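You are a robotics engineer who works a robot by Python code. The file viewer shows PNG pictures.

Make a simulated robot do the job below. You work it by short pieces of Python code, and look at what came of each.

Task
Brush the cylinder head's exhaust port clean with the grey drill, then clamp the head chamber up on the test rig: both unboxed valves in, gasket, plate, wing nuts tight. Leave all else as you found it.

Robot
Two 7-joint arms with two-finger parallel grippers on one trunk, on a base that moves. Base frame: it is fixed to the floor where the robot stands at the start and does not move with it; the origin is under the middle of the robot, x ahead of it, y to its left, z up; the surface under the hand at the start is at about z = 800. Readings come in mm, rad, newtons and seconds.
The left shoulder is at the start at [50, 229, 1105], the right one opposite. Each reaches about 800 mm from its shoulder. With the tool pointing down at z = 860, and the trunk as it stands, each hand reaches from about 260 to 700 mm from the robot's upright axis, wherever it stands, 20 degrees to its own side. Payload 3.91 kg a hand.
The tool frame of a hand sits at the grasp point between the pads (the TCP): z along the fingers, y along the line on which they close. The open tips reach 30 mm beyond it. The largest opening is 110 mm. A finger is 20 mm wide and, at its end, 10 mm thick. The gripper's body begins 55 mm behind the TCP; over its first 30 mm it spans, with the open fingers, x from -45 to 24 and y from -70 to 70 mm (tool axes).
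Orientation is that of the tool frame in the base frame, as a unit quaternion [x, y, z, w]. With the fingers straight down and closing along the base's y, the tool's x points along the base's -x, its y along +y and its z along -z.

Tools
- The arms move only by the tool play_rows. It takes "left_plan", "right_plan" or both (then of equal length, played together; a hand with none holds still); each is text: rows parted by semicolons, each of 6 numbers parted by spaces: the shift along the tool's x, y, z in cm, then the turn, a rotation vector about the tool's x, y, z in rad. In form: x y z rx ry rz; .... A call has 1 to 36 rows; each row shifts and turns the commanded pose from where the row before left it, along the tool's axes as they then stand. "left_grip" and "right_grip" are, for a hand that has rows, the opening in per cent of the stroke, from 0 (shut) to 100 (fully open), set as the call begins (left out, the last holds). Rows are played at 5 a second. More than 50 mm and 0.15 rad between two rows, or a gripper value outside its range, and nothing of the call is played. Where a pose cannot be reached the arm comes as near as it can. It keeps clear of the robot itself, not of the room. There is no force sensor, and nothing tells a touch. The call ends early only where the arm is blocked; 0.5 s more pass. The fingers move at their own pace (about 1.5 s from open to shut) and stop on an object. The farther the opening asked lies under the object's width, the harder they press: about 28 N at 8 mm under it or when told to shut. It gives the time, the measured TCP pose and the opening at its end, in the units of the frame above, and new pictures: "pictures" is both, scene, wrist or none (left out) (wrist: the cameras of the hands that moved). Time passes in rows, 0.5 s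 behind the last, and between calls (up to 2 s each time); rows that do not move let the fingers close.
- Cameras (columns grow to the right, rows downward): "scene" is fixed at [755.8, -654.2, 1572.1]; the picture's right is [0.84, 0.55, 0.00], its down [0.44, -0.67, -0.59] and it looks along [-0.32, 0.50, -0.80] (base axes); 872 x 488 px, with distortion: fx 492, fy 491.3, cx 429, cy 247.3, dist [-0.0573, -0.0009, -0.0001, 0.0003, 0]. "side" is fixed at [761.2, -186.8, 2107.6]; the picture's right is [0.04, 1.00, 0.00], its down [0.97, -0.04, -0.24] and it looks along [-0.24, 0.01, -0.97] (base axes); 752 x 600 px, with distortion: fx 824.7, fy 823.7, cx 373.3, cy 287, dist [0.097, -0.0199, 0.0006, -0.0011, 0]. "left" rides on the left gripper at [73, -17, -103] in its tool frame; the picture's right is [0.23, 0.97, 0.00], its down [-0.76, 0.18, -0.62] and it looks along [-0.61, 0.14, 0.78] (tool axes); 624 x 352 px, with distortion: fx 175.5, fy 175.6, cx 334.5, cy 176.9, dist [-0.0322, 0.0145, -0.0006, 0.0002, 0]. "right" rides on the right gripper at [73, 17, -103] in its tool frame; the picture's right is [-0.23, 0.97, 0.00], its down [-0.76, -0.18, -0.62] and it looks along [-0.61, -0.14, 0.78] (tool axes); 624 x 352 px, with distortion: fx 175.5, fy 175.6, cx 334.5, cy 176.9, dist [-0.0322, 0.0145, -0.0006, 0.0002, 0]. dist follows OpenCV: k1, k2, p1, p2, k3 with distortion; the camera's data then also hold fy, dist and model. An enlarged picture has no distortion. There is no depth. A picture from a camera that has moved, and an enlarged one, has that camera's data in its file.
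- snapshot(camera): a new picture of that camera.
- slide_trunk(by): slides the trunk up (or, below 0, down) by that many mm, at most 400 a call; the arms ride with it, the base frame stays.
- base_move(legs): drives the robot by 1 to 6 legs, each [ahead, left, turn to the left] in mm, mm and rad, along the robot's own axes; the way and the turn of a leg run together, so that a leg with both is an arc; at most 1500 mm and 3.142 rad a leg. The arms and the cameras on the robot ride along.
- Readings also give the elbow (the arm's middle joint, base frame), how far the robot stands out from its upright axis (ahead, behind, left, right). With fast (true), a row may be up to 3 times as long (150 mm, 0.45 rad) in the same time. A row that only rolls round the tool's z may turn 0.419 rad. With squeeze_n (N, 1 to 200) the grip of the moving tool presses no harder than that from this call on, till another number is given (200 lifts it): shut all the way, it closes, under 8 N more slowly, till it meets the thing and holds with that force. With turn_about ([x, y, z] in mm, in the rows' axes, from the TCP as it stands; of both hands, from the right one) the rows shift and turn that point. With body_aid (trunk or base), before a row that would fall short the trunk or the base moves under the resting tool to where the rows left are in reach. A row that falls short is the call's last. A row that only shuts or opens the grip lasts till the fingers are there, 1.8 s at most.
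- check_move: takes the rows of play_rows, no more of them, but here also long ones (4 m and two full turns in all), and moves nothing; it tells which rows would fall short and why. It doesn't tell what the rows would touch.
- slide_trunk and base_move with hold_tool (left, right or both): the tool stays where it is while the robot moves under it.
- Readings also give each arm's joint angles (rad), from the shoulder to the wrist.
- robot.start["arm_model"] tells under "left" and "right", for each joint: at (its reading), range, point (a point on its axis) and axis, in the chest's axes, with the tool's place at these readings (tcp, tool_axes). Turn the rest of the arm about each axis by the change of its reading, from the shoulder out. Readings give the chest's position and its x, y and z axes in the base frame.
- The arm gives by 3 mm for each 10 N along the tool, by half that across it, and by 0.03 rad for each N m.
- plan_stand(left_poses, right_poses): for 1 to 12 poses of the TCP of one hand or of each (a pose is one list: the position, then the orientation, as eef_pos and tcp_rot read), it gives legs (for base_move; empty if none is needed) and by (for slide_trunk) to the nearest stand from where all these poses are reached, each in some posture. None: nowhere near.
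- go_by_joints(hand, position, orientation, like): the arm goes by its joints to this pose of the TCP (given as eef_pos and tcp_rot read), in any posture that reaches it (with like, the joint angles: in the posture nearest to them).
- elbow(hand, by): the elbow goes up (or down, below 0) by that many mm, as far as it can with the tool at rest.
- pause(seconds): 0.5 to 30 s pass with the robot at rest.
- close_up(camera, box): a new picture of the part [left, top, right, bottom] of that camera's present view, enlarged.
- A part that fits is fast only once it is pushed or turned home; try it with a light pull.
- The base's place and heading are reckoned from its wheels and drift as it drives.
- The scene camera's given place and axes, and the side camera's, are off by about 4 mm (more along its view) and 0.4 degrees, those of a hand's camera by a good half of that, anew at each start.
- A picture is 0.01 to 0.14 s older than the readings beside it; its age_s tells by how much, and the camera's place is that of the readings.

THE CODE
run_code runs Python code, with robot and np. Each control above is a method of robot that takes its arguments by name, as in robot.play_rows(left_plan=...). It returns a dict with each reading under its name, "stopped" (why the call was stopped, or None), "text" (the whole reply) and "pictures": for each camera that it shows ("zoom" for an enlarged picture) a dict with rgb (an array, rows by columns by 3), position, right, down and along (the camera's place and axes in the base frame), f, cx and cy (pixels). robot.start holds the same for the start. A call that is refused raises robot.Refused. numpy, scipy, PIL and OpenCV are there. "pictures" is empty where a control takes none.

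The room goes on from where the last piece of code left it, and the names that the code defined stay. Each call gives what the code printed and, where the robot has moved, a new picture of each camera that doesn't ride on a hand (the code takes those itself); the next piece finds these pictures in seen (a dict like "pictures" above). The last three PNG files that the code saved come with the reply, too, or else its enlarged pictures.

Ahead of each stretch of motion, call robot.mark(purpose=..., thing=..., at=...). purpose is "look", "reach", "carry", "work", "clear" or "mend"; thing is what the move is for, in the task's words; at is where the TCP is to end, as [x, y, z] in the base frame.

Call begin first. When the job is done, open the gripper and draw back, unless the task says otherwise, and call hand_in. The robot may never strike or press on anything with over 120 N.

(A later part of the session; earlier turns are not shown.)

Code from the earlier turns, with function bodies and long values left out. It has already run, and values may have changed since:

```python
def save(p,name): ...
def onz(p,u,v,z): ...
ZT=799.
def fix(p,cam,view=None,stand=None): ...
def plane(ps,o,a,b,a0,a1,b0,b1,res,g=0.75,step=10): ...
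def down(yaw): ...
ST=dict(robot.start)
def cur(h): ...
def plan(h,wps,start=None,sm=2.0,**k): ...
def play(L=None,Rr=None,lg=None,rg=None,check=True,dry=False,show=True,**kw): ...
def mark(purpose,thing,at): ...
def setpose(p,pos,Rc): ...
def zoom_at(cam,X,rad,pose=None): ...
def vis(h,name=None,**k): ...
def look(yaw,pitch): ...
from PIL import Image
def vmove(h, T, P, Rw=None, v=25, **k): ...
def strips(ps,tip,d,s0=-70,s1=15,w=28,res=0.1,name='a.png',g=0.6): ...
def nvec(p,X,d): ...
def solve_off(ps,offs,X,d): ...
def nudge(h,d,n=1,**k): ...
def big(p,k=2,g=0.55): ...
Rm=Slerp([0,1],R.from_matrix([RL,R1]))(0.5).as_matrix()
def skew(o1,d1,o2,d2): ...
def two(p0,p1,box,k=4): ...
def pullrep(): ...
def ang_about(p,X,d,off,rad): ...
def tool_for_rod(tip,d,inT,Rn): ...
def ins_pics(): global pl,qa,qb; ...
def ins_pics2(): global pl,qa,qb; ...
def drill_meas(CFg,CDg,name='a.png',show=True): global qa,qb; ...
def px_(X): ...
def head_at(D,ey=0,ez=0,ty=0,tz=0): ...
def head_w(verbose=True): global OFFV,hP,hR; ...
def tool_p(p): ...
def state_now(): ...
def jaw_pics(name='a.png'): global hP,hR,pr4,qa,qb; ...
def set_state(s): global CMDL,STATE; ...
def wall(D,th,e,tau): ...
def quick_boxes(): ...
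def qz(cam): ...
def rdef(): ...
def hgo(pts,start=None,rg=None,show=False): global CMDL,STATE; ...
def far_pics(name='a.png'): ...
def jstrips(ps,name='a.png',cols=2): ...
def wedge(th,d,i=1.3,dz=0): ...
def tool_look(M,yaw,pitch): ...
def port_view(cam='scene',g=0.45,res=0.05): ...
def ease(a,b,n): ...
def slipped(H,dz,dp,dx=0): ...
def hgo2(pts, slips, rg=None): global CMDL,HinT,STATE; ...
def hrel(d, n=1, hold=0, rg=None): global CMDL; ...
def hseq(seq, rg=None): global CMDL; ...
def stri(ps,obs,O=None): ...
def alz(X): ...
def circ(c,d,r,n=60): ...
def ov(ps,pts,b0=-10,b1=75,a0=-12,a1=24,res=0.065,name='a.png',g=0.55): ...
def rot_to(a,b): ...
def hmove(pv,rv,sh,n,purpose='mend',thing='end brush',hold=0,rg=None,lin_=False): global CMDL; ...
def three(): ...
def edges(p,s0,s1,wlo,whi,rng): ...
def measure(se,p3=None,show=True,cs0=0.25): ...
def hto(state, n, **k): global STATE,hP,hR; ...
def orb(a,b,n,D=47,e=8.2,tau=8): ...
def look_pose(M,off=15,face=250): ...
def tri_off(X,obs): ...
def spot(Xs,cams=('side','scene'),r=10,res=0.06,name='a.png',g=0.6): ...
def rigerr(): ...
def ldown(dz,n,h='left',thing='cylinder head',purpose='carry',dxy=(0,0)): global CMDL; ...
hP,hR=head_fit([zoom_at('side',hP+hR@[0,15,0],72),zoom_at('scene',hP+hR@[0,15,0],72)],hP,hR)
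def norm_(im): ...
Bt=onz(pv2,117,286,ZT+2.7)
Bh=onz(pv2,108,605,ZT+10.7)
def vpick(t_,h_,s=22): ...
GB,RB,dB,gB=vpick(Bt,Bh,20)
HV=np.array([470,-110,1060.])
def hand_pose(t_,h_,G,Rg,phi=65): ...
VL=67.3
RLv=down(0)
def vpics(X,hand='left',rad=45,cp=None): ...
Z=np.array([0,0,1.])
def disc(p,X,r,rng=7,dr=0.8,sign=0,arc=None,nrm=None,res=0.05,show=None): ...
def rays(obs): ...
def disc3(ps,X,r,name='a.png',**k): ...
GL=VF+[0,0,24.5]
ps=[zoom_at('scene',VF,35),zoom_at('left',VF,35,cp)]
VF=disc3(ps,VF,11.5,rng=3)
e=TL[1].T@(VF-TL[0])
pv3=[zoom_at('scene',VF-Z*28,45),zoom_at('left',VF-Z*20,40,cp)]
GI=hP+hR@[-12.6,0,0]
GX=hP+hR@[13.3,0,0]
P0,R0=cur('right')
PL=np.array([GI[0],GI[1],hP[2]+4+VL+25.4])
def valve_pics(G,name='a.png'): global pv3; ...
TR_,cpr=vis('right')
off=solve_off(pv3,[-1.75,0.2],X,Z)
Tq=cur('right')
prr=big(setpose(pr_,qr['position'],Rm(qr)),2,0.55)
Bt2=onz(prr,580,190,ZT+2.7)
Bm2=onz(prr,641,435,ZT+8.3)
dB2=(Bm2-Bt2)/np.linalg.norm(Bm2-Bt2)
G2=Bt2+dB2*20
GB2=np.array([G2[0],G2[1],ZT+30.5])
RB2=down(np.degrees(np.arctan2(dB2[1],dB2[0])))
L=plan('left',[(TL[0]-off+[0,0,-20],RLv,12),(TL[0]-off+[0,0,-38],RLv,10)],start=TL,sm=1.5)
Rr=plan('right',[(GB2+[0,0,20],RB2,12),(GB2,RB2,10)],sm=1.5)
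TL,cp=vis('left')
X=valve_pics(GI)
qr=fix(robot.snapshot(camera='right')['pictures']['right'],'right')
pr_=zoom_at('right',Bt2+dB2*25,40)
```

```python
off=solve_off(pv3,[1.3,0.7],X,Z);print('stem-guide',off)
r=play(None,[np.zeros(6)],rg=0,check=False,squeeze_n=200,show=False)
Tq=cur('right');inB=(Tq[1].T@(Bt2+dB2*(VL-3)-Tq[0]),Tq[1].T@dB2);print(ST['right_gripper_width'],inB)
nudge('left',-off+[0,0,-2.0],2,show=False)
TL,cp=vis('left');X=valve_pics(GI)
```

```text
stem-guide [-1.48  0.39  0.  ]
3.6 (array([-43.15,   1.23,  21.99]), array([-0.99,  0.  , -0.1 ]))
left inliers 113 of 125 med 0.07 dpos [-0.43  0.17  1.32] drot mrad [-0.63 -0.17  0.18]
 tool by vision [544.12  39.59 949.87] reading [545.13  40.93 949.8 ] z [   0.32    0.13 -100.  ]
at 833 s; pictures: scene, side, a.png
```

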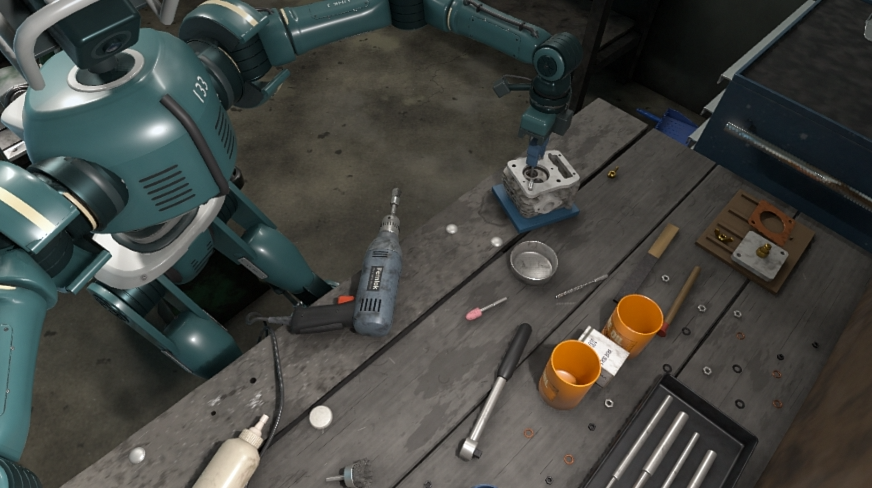

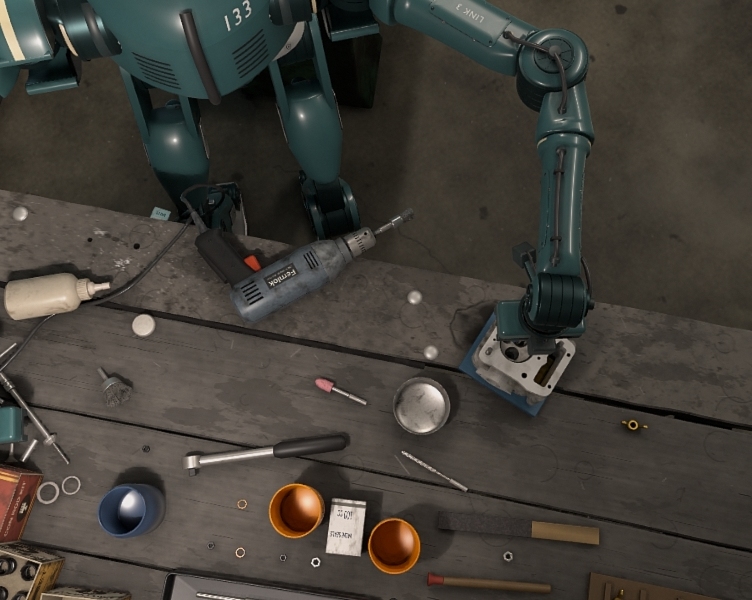

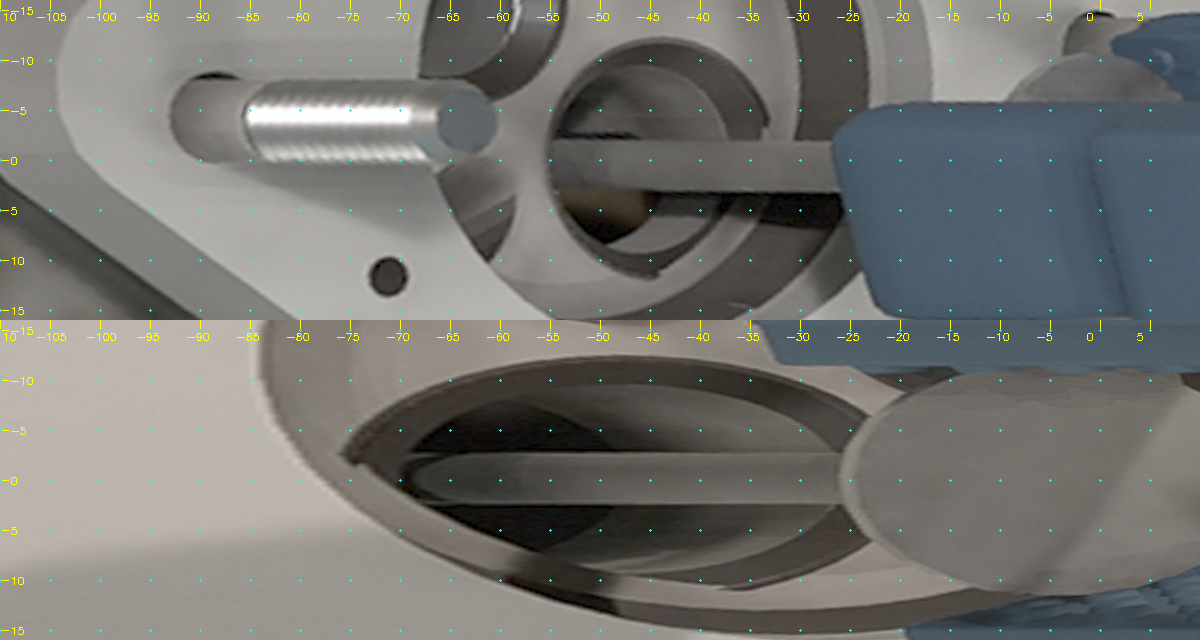

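```python
off=solve_off(pv3,[0.7,0.3],X,Z);print(off)
Rw=cur('left')[1]
rows=[np.r_[Rw.T@v/10,0,0,0] for v in(-off+[0,0,-0.7],np.array([0,0,-2.5]),np.array([0,0,-2.5]),np.array([0,0,-2.5]))]
r=play(rows,check=False,show=False)
TL,cp=vis('left');X=valve_pics(GI)
c_,rr=disc(zoom_at('left',X,30,cp),X,11.5,rng=3);print('face in tool',TL[1].T@(c_-TL[0]),rr)
```

```text
[-0.77  0.13  0.  ]
left inliers 103 of 110 med 0.08 dpos [-0.29  0.27  0.4 ] drot mrad [-1.17  1.2  -0.35]
 tool by vision [544.51  39.6  942.14] reading [545.45  39.33 941.7 ] z [   0.28    0.21 -100.  ]
face in tool [-0.12 -0.   25.4 ] 11.709604206750363
at 834 s; pictures: scene, side, a.png
```

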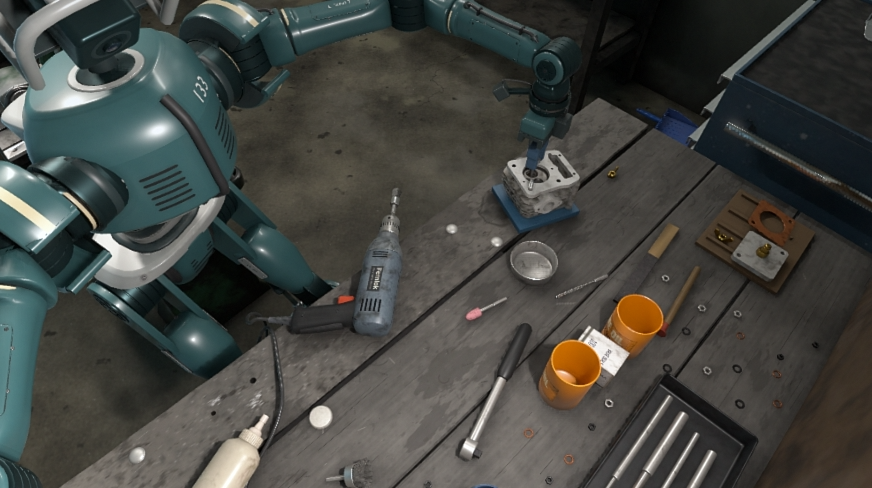

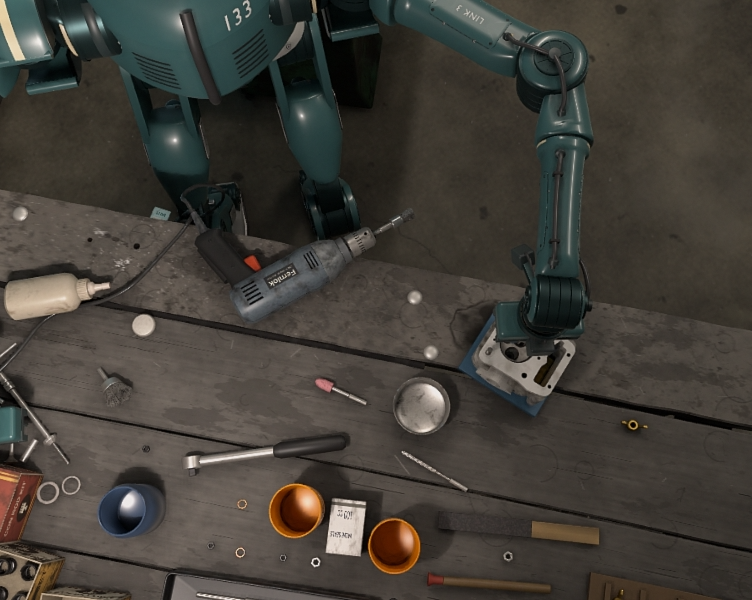

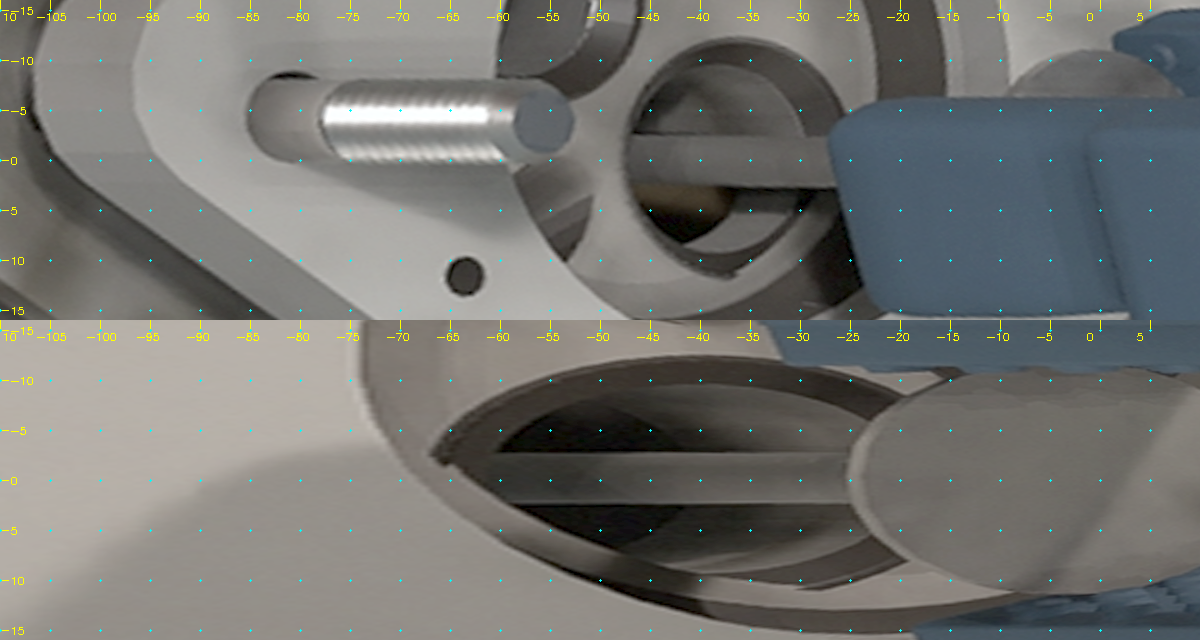

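```python
P0,R0=cur('right')
mark('carry','valve',TL[0]-[0,0,17.3])
L=[np.r_[cur('left')[1].T@np.array([0,0,-17.3])/10/3,0,0,0]]*3
Rr=plan('right',[(P0+[-4,0,8],None,6),(P0+[-10,2,24],None,12)],sm=0.5)
r=play(L,Rr,check=False,show=False)
TL,cp=vis('left');X=np.array([GI[0],GI[1],TL[0][2]-25.4])
c_,rr=disc(zoom_at('left',X,30,cp),X,11.5,rng=3);e=TL[1].T@(c_-TL[0]);print('face in tool',e,rr)
if np.hypot(e[0],e[1])<1.0:
    r=play([np.zeros(6)]*2,lg=32,check=False,show=False)
pl=zoom_at('left',GI-[0,0,5],32,cp);pb=zoom_at('scene',hP,45)
save(big(pl,1.6,0.6),'a.png');save(big(pb,1.2,0.6),'b.png');print(ST['left_gripper_width'],ST['right_gripper_width'])
```

```text
left inliers 93 of 98 med 0.05 dpos [-0.15  0.09 -0.95] drot mrad [0.64 0.15 0.18]
 tool by vision [544.48  39.37 924.76] reading [544.94  39.93 924.1 ] z [   0.58    0.49 -100.  ]
face in tool [-0.18  0.03 25.4 ] 11.731360252944643
31.6 3.6
at 836 s; pictures: scene, side, a.png, b.png
```

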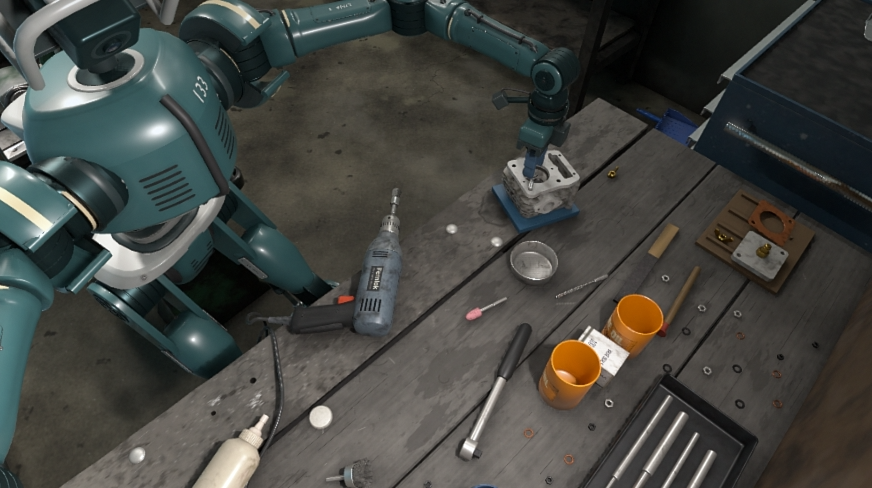

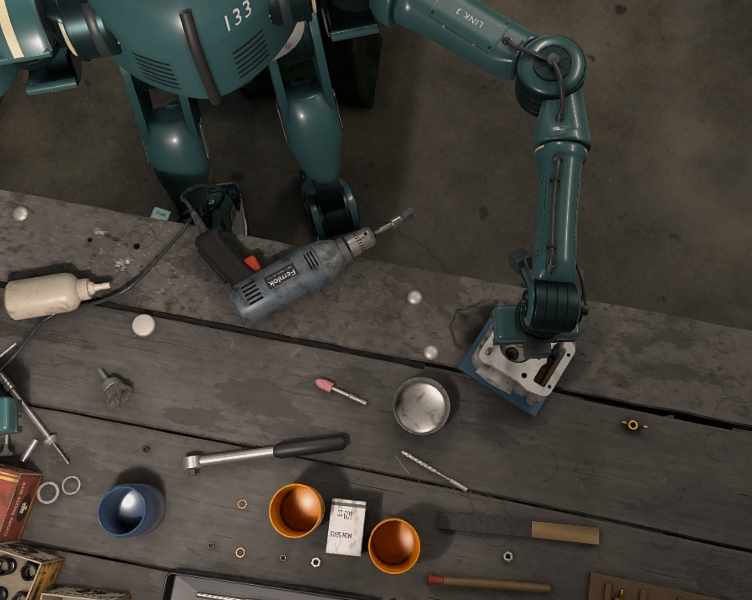

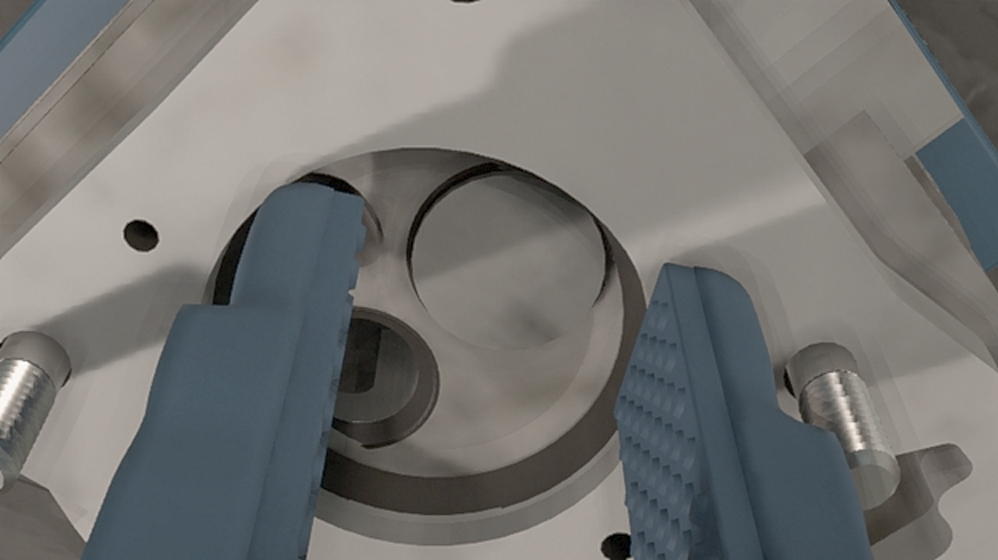

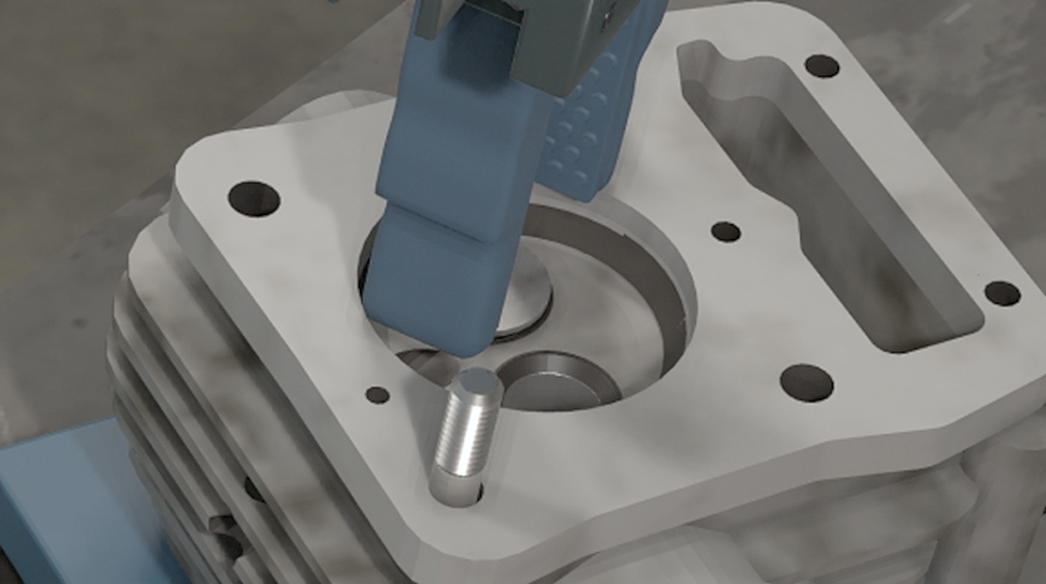

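```python
PH,RH=tool_for_rod(HV,Z,inB,look(65,83))
P0,R0=cur('right')
Rr=plan('right',[(P0+[-15,15,85],None,28),(PH+[0,-20,-10],RH,43),(PH,RH,15)],w=0.14)
Pl=cur('left')[0]
L=plan('left',[(Pl+[0,0,45],RLv,20),(np.array([510,-10,1100.]),RLv,25),(HV+[0,0,25+42],RLv,18)])
print(len(Rr),len(L))
mark('carry','valve',PH)
r=play(L,Rr,lg=36)
TL,cp=vis('left')
VF=disc3([zoom_at('scene',HV,35),zoom_at('left',HV,35,cp)],HV+[0,-1,0],10.3,dr=1.0)
print('in left tool',TL[1].T@(VF-TL[0]))
pv3=[zoom_at('scene',VF-Z*28,45),zoom_at('left',VF-Z*20,40,cp)]
Image.fromarray(np.vstack([plane([p],VF,nvec(p,VF,Z),Z,-16,16,-75,25,0.1,g=0.6,step=5) for p in pv3])).save('b.png')
VA_=disc3([zoom_at('side',GI-[0,0,11],30),zoom_at('scene',GI-[0,0,11],30)],GI-[0,0,11],11.5,rng=3,name='c.png');print(hR.T@(VA_-hP))
```

```text
21 17
t 841.1 stopped: None
  left [ 470.96 -108.35 1128.2 ] yaw 0.1 z [  -0.2   -0.  -100. ] w 35.7 q [ 2.07  0.76 -1.62  1.51  1.93 -1.88  0.64]
  right [ 461.56 -133.46 1020.4 ] yaw 64.9 z [ 42.04  90.09 -10.8 ] w 3.6 q [ 1.25  0.11 -1.47  1.76  0.02 -0.69  1.25]
left inliers 188 of 208 med 0.12 dpos [-0.23  1.2  -0.68] drot mrad [ 0.44  0.35 -1.31]
 tool by vision [ 470.03 -108.64 1127.75] reading [ 470.96 -108.35 1128.2 ] z [  -0.09   -0.03 -100.  ]
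disc [ 473.8  -111.1  1058.88] resid [0.12, 0.12] radii [np.float64(10.06), np.float64(10.0)]
in left tool [-3.83 -2.44 68.87]
disc [545.18  40.05 883.06] resid [0.05, 0.05] radii [np.float64(11.48), np.float64(11.36)]
[-12.41   0.04  -9.4 ]
at 841 s; pictures: scene, side, a.png, b.png, c.png
```

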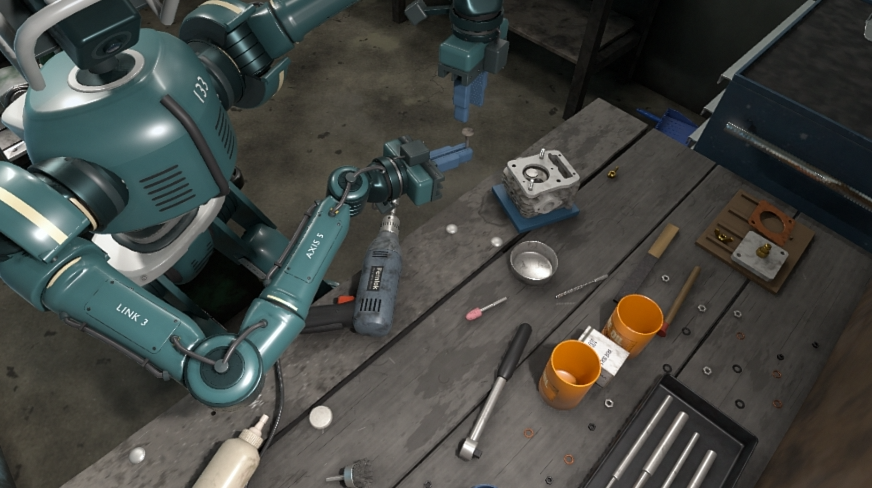

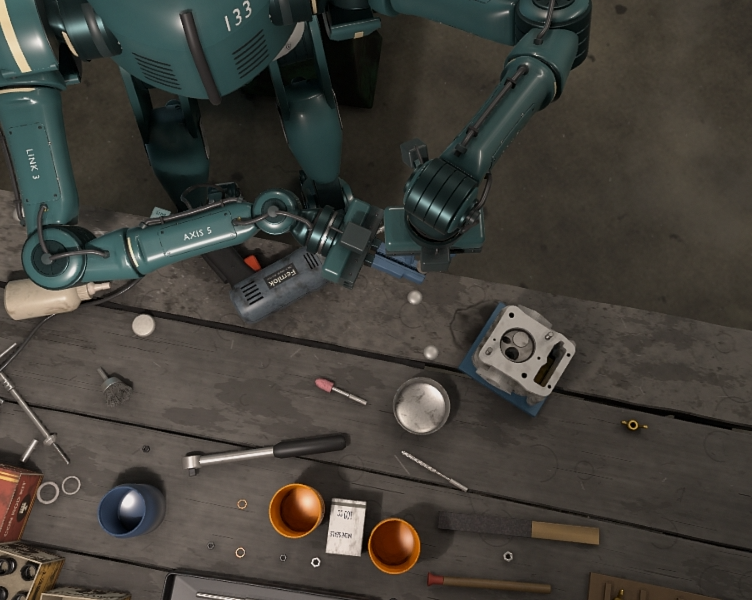

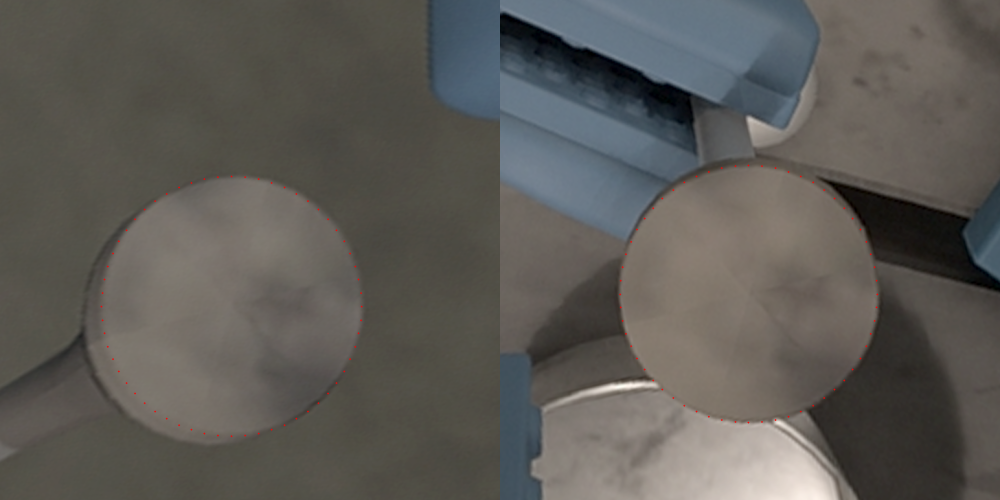

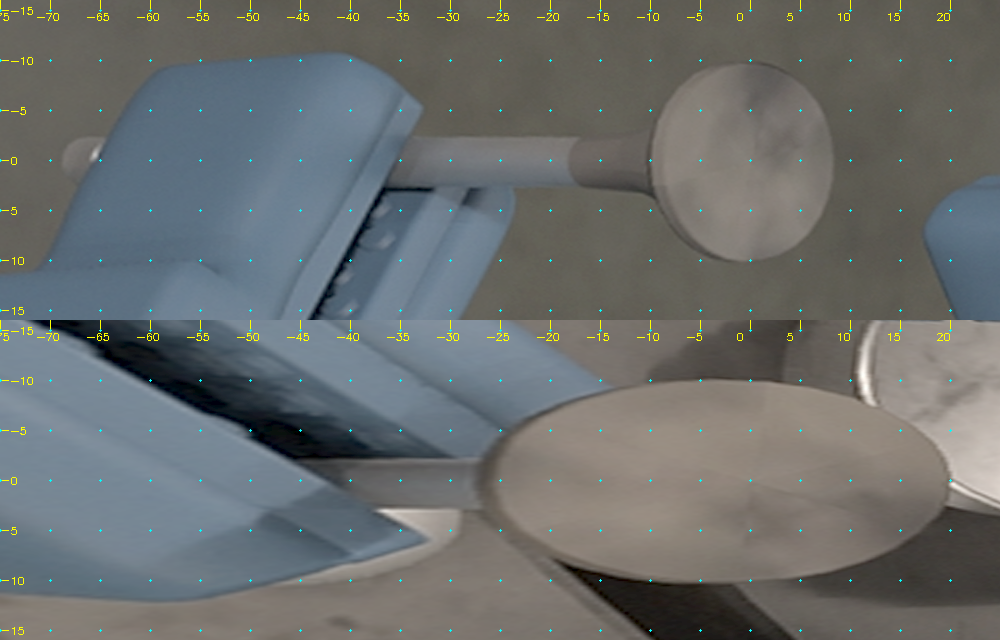

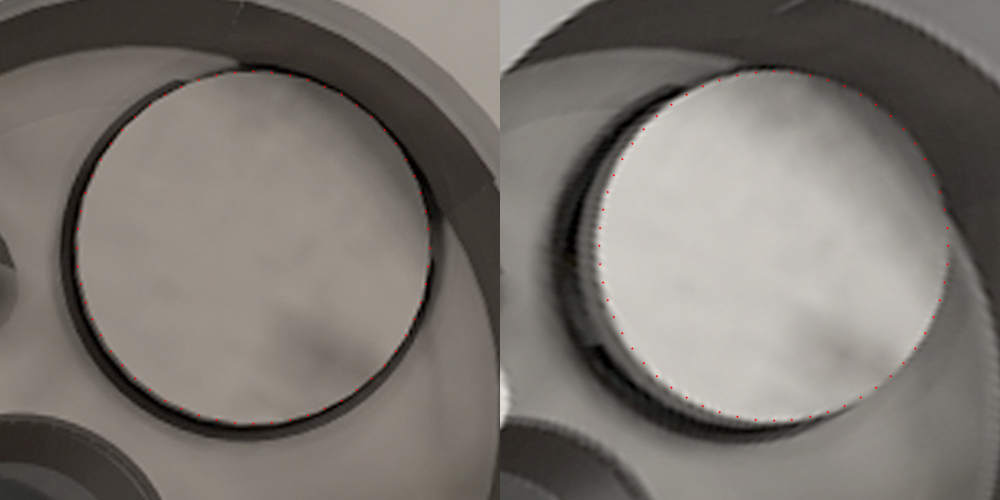

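```python
pa=zoom_at('side',GX-[0,0,12],30);pb=zoom_at('scene',GX-[0,0,12],30)
sh=[];c1,r1=disc(pa,GX-[0,0,13],10.6,rng=2,dr=0.6,show=sh,arc=(70,260));c2,r2=disc(pb,GX-[0,0,13],10.6,rng=2,dr=0.6,show=sh,arc=(30,200))
x,e=rays([(pa['position'],c1),(pb['position'],c2)]);print('seat',hR.T@(x-hP),e,r1,r2)
Image.fromarray(np.hstack(sh)).save('b.png')
GL=VF+[0,0,24.5]
mark('reach','valve',GL)
r=play(vmove('left',TL,GL,RLv,v=13,sm=1.5),check=False,show=False)
TL,cp=vis('left')
c_,rr=disc(zoom_at('left',VF,30,cp),VF,10.05,rng=3);e=TL[1].T@(c_-TL[0]);print('in left tool',e,rr)
if abs(e[1])<2 and abs(e[0])<3 and 22<e[2]<27:
    r=play([np.zeros(6)],lg=0,check=False,squeeze_n=16)
pv3=[zoom_at('scene',VF-Z*28,45),zoom_at('left',VF-Z*20,40,cp)]
Image.fromarray(np.vstack([plane([p],VF,nvec(p,VF,Z),Z,-22,22,-75,35,0.1,g=0.6,step=5) for p in pv3])).save('a.png')
```

```text
seat [ 13.58   0.07 -10.96] [0.24, 0.24] 10.75533836305442 10.128773508615115
left inliers 158 of 177 med 0.09 dpos [-0.79  0.83  0.58] drot mrad [ 0.2  -0.56 -0.94]
 tool by vision [ 474.19 -112.27 1084.01] reading [ 474.92 -112.8  1082.4 ] z [  -0.1     0.03 -100.  ]
in left tool [-0.09  0.57 25.14] 10.03847522886644
t 843.7 stopped: None
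  left [ 474.81 -112.5  1082.5 ] yaw -0.2 z [   0.    0. -100.] w 18.8 q [ 2.    0.78 -1.66  1.59  1.89 -1.79  0.66]
  right [ 461.76 -133.85 1020.4 ] yaw 64.7 z [ 42.41  89.96 -10.41] w 3.6 q [ 1.25  0.11 -1.47  1.76  0.01 -0.69  1.25]
at 844 s; pictures: scene, side, b.png, a.png
```

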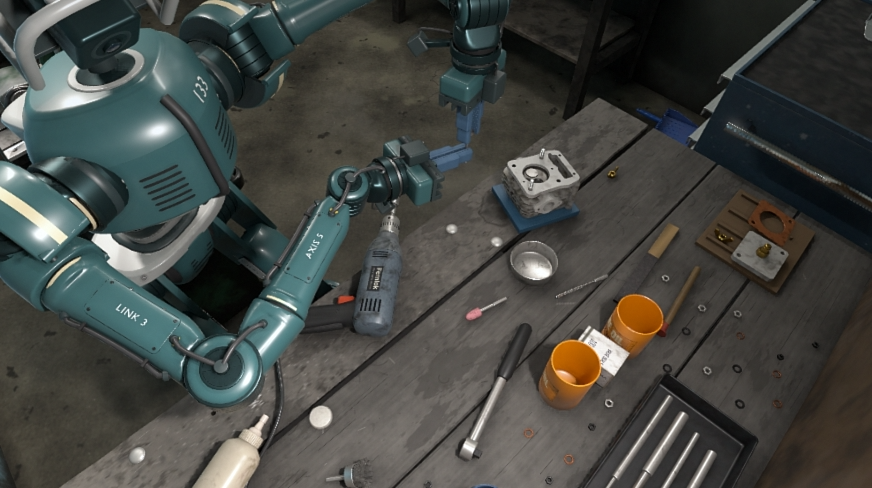

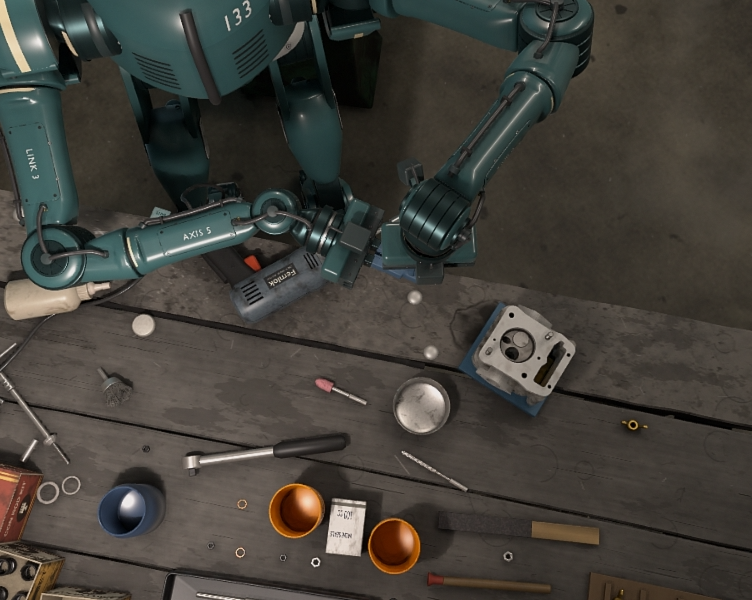

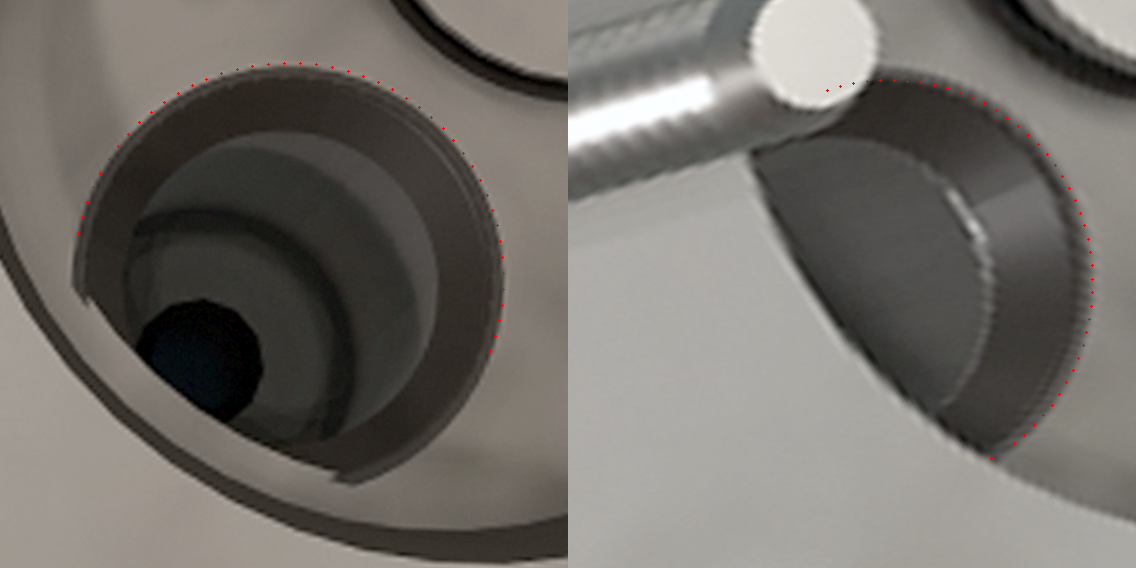

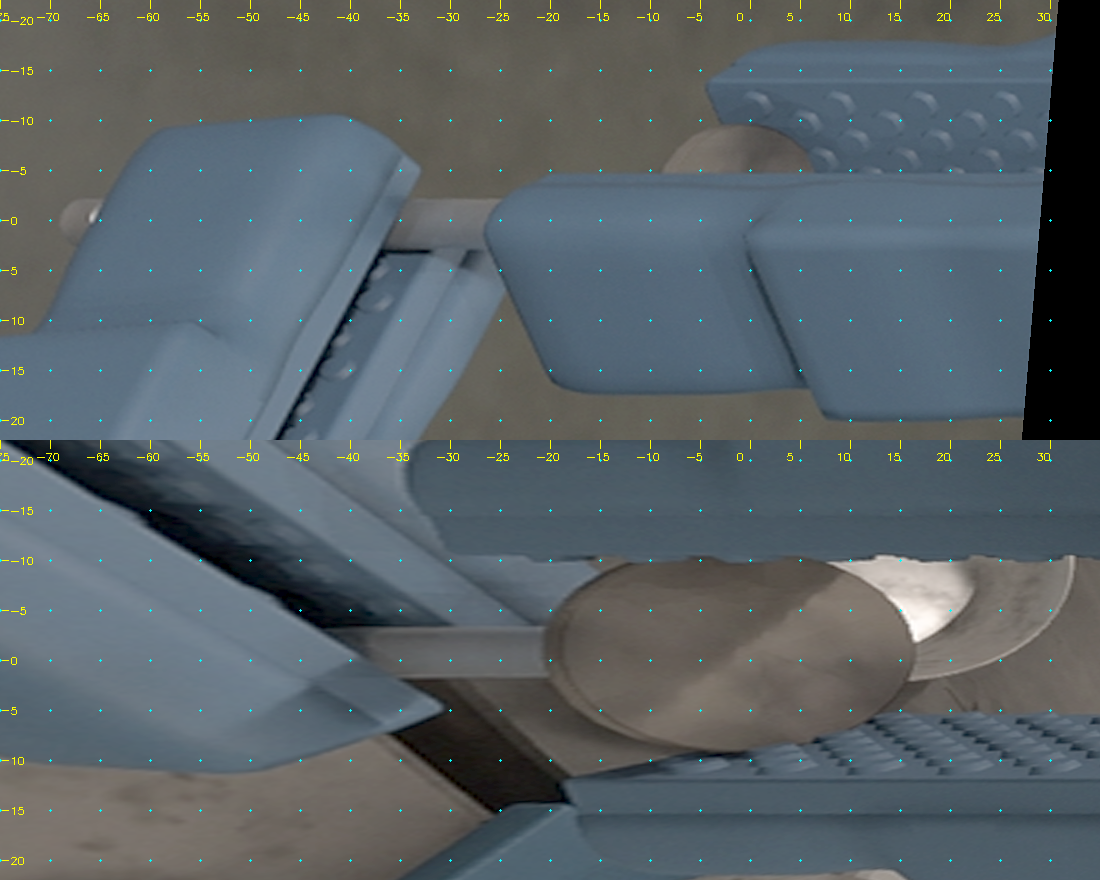

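```python
GX=hP+hR@[13.5,0,0]
P0,R0=cur('right')
RW_=(np.array([430,-400,1050.]),down(25))
Rr=plan('right',[(P0-R0[:,2]*35,None,15),(P0-R0[:,2]*60+[10,-60,10],look(55,60),30),(RW_[0],RW_[1],35)],delay=2,w=0.12)
PL=np.array([GX[0],GX[1],hP[2]-12+VL+25.1])
L=plan('left',[(PL+[-22,-30,72],RLv,25),(PL+[0,0,40],RLv,18),(PL,RLv,12)],start=TL,delay=7)
print(len(Rr),len(L))
mark('carry','valve',PL)
r=play(L,Rr,rg=18)
TL,cp=vis('left');X=valve_pics(GX)
```

```text
20 21
t 848.6 stopped: None
  left [565.93  23.77 972.5 ] yaw -0.2 z [   0.4    0.  -100. ] w 18.8 q [ 1.76  0.71 -1.75  1.01  1.72 -1.6   0.12]
  right [ 431.56 -400.12 1050.2 ] yaw 25.2 z [   0.5     0.52 -100.  ] w 18.4 q [ 1.81  0.41 -1.41  1.84  1.85 -1.75  1.19]
left inliers 141 of 152 med 0.11 dpos [-1.46  0.17 -0.73] drot mrad [-0.57 -0.75  0.02]
 tool by vision [565.62  24.56 972.51] reading [565.93  23.77 972.5 ] z [   0.28    0.2  -100.  ]
at 849 s; pictures: scene, side, a.png
```

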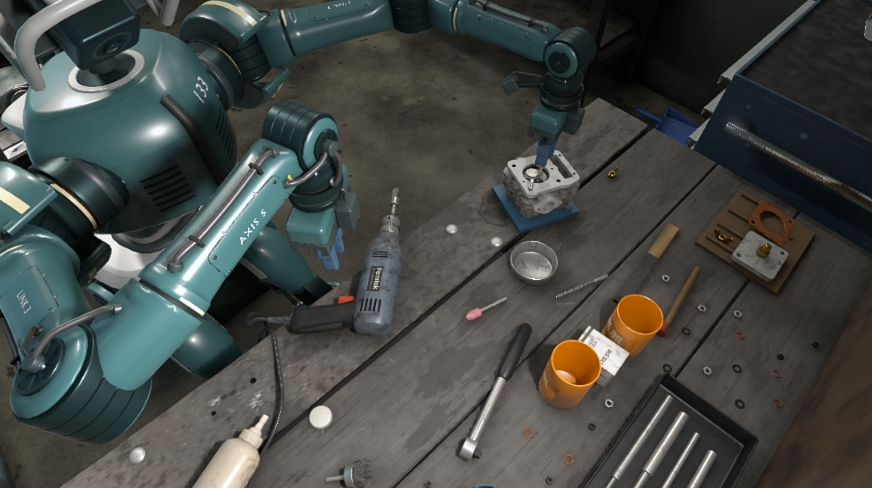

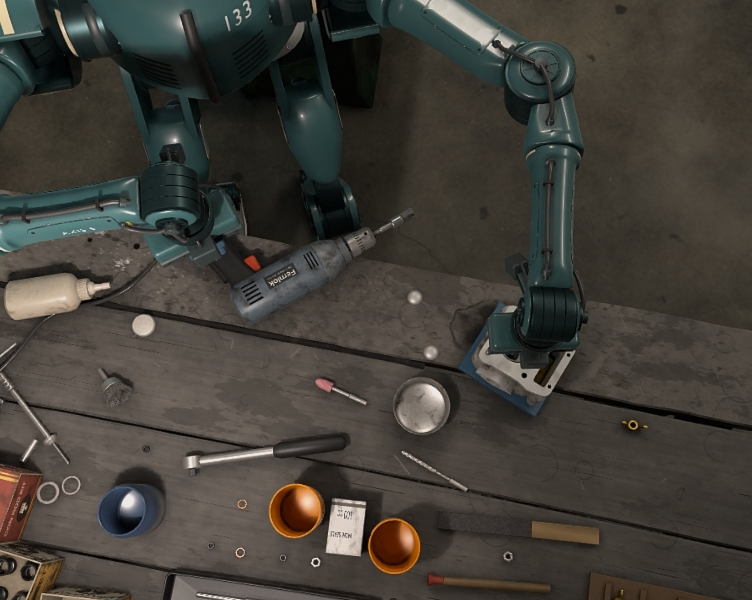

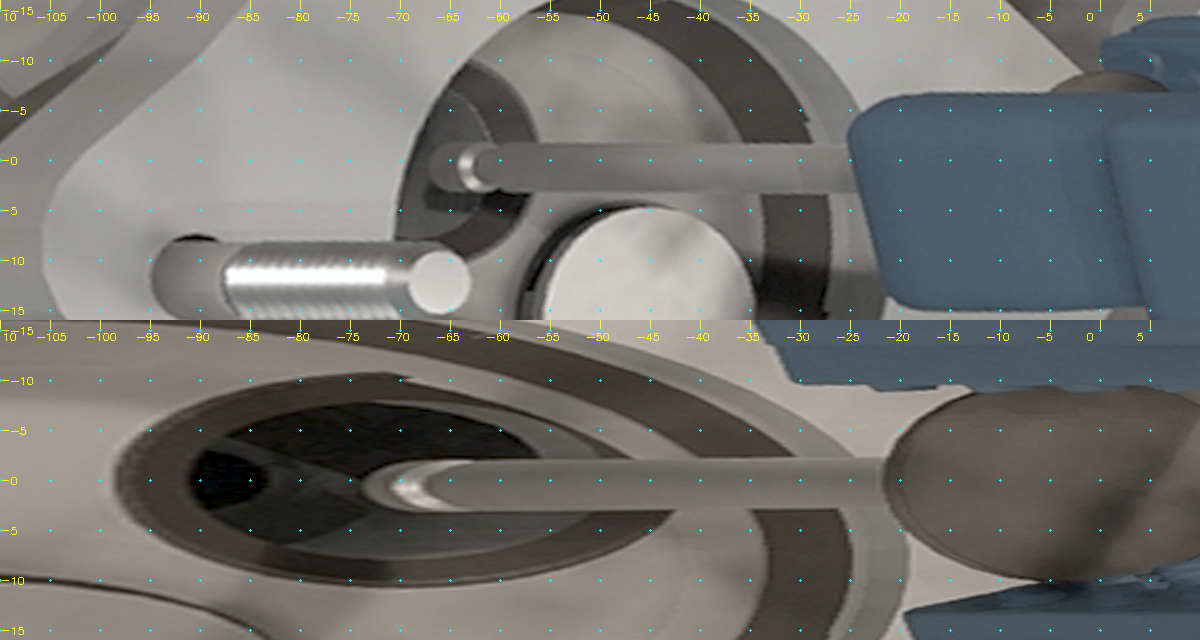

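```python
off=solve_off(pv3,[0.85,0.55],X,Z);print(off)
Rw=cur('left')[1]
rows=[np.r_[Rw.T@v/10,0,0,0] for v in(-off+[0,0,-7],np.array([0,0,-8]),np.array([0,0,-6.5]))]
r=play(rows,check=False,show=False)
TL,cp=vis('left');X=valve_pics(GX)
```

```text
[-0.98  0.34  0.  ]
left inliers 119 of 132 med 0.09 dpos [-1.5   1.03  1.71] drot mrad [0.18 0.19 0.04]
 tool by vision [566.41  23.48 951.79] reading [567.64  23.29 950.4 ] z [   0.19    0.24 -100.  ]
at 850 s; pictures: scene, side, a.png
```

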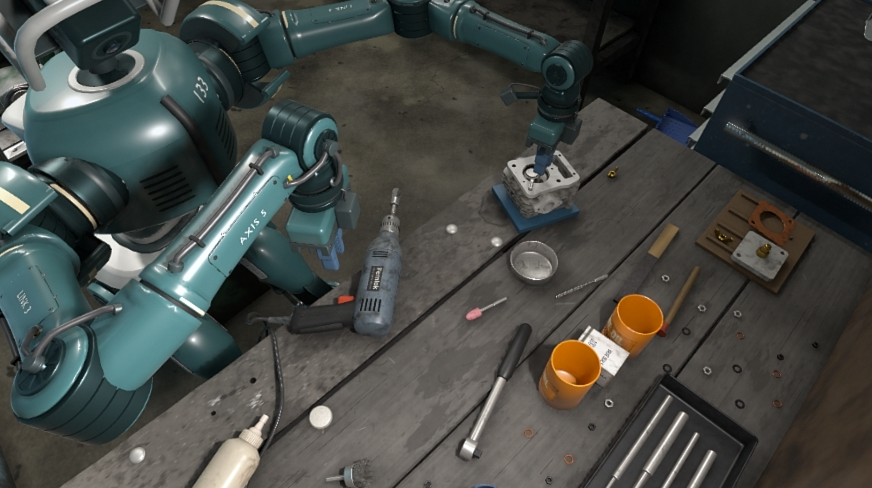

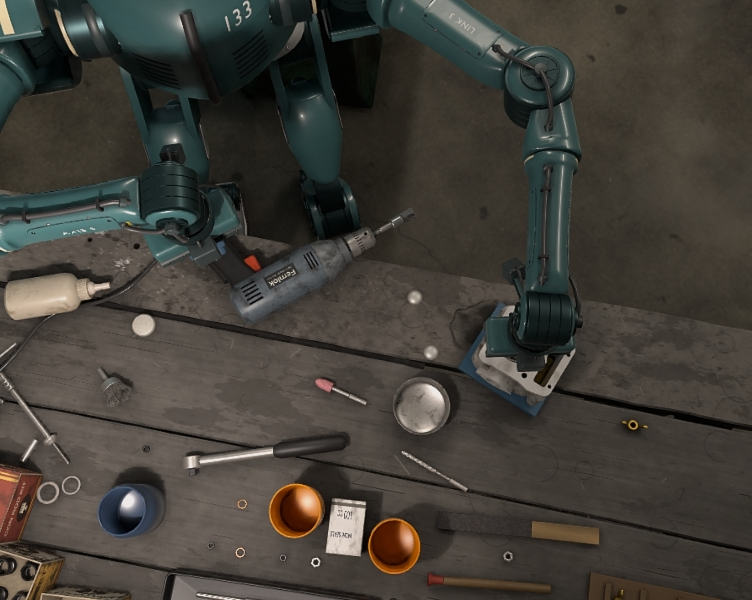

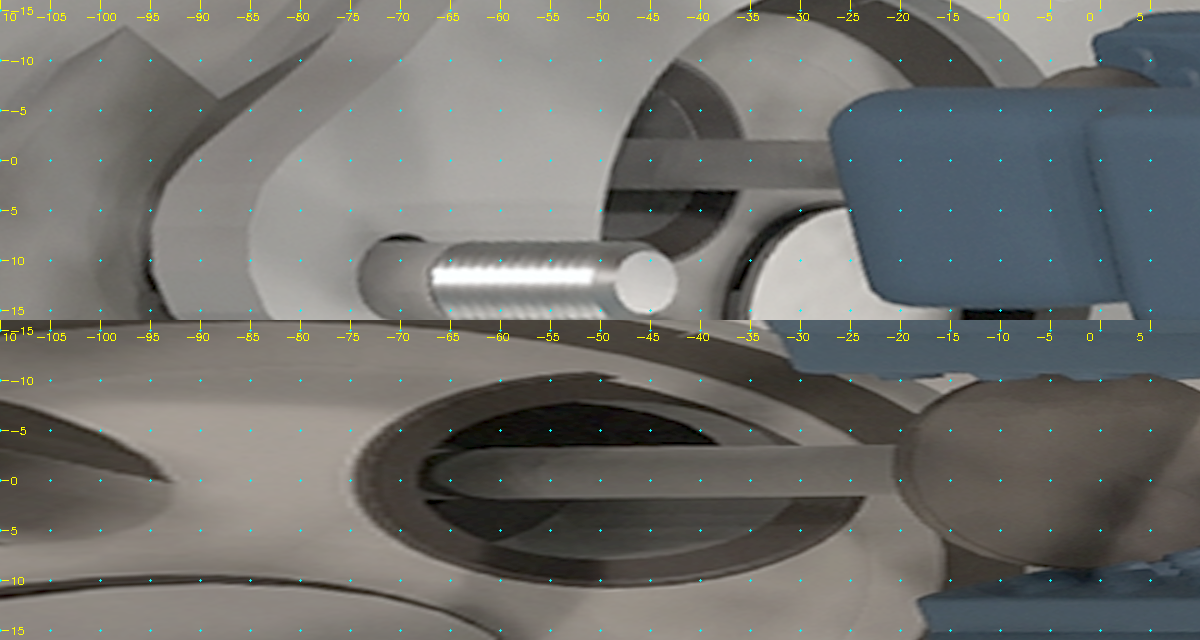

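```python
off=solve_off(pv3,[0.4,-0.65],X,Z);print(off)
def face_in(r0):
    global TL,cp
    TL,cp=vis('left');X=TL[0]+TL[1]@[0,0,25.1];c_,rr=disc(zoom_at('left',X,30,cp),X,r0,rng=3);e=TL[1].T@(c_-TL[0]);print('face in tool',e,rr);return e
e0=face_in(10.05)
Rw=cur('left')[1]
rows=[np.r_[Rw.T@v/10,0,0,0] for v in(-off+[0,0,-1.5],np.array([0,0,-3]),np.array([0,0,-3]),np.array([0,0,-3]))]
r=play(rows,check=False,show=False)
e1=face_in(10.05)
if np.linalg.norm(e1-e0)<0.5 and TL[0][2]<943:
    dz=TL[0][2]-924.6
    r=play([np.r_[Rw.T@np.array([0,0,-dz])/30,0,0,0]]*3,check=False,show=False)
    e2=face_in(10.05)
    if np.linalg.norm(e2-e0)<0.7: r=play([np.zeros(6)]*2,lg=28,check=False,show=False)
pl=zoom_at('left',hP-[0,0,5],36,cp);save(big(pl,1.6,0.6),'a.png');print(ST['left_gripper_width'])
```

```text
[-0.21 -0.72  0.  ]
left inliers 118 of 133 med 0.09 dpos [-1.51  1.02  1.7 ] drot mrad [0.21 0.15 0.06]
 tool by vision [566.41  23.47 951.78] reading [567.64  23.29 950.4 ] z [   0.2     0.24 -100.  ]
face in tool [-0.14  0.38 25.1 ] 10.41869186491514
left inliers 103 of 125 med 0.07 dpos [-0.97 -0.3  -0.03] drot mrad [1.75 0.76 1.09]
 tool by vision [566.98  24.5  941.54] reading [567.8   26.19 940.7 ] z [   0.24   -0.02 -100.  ]
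face in tool [-0.16  0.33 25.1 ] 10.391873113037832
left inliers 92 of 103 med 0.09 dpos [-1.21 -0.12  0.31] drot mrad [ 0.2  -0.05  0.75]
 tool by vision [566.57  25.21 924.34] reading [568.3  26.7 924. ] z [   0.48   -0.12 -100.  ]
face in tool [-0.55  0.49 25.1 ] 10.21951728293573
27.4
at 852 s; pictures: scene, side, a.png
```

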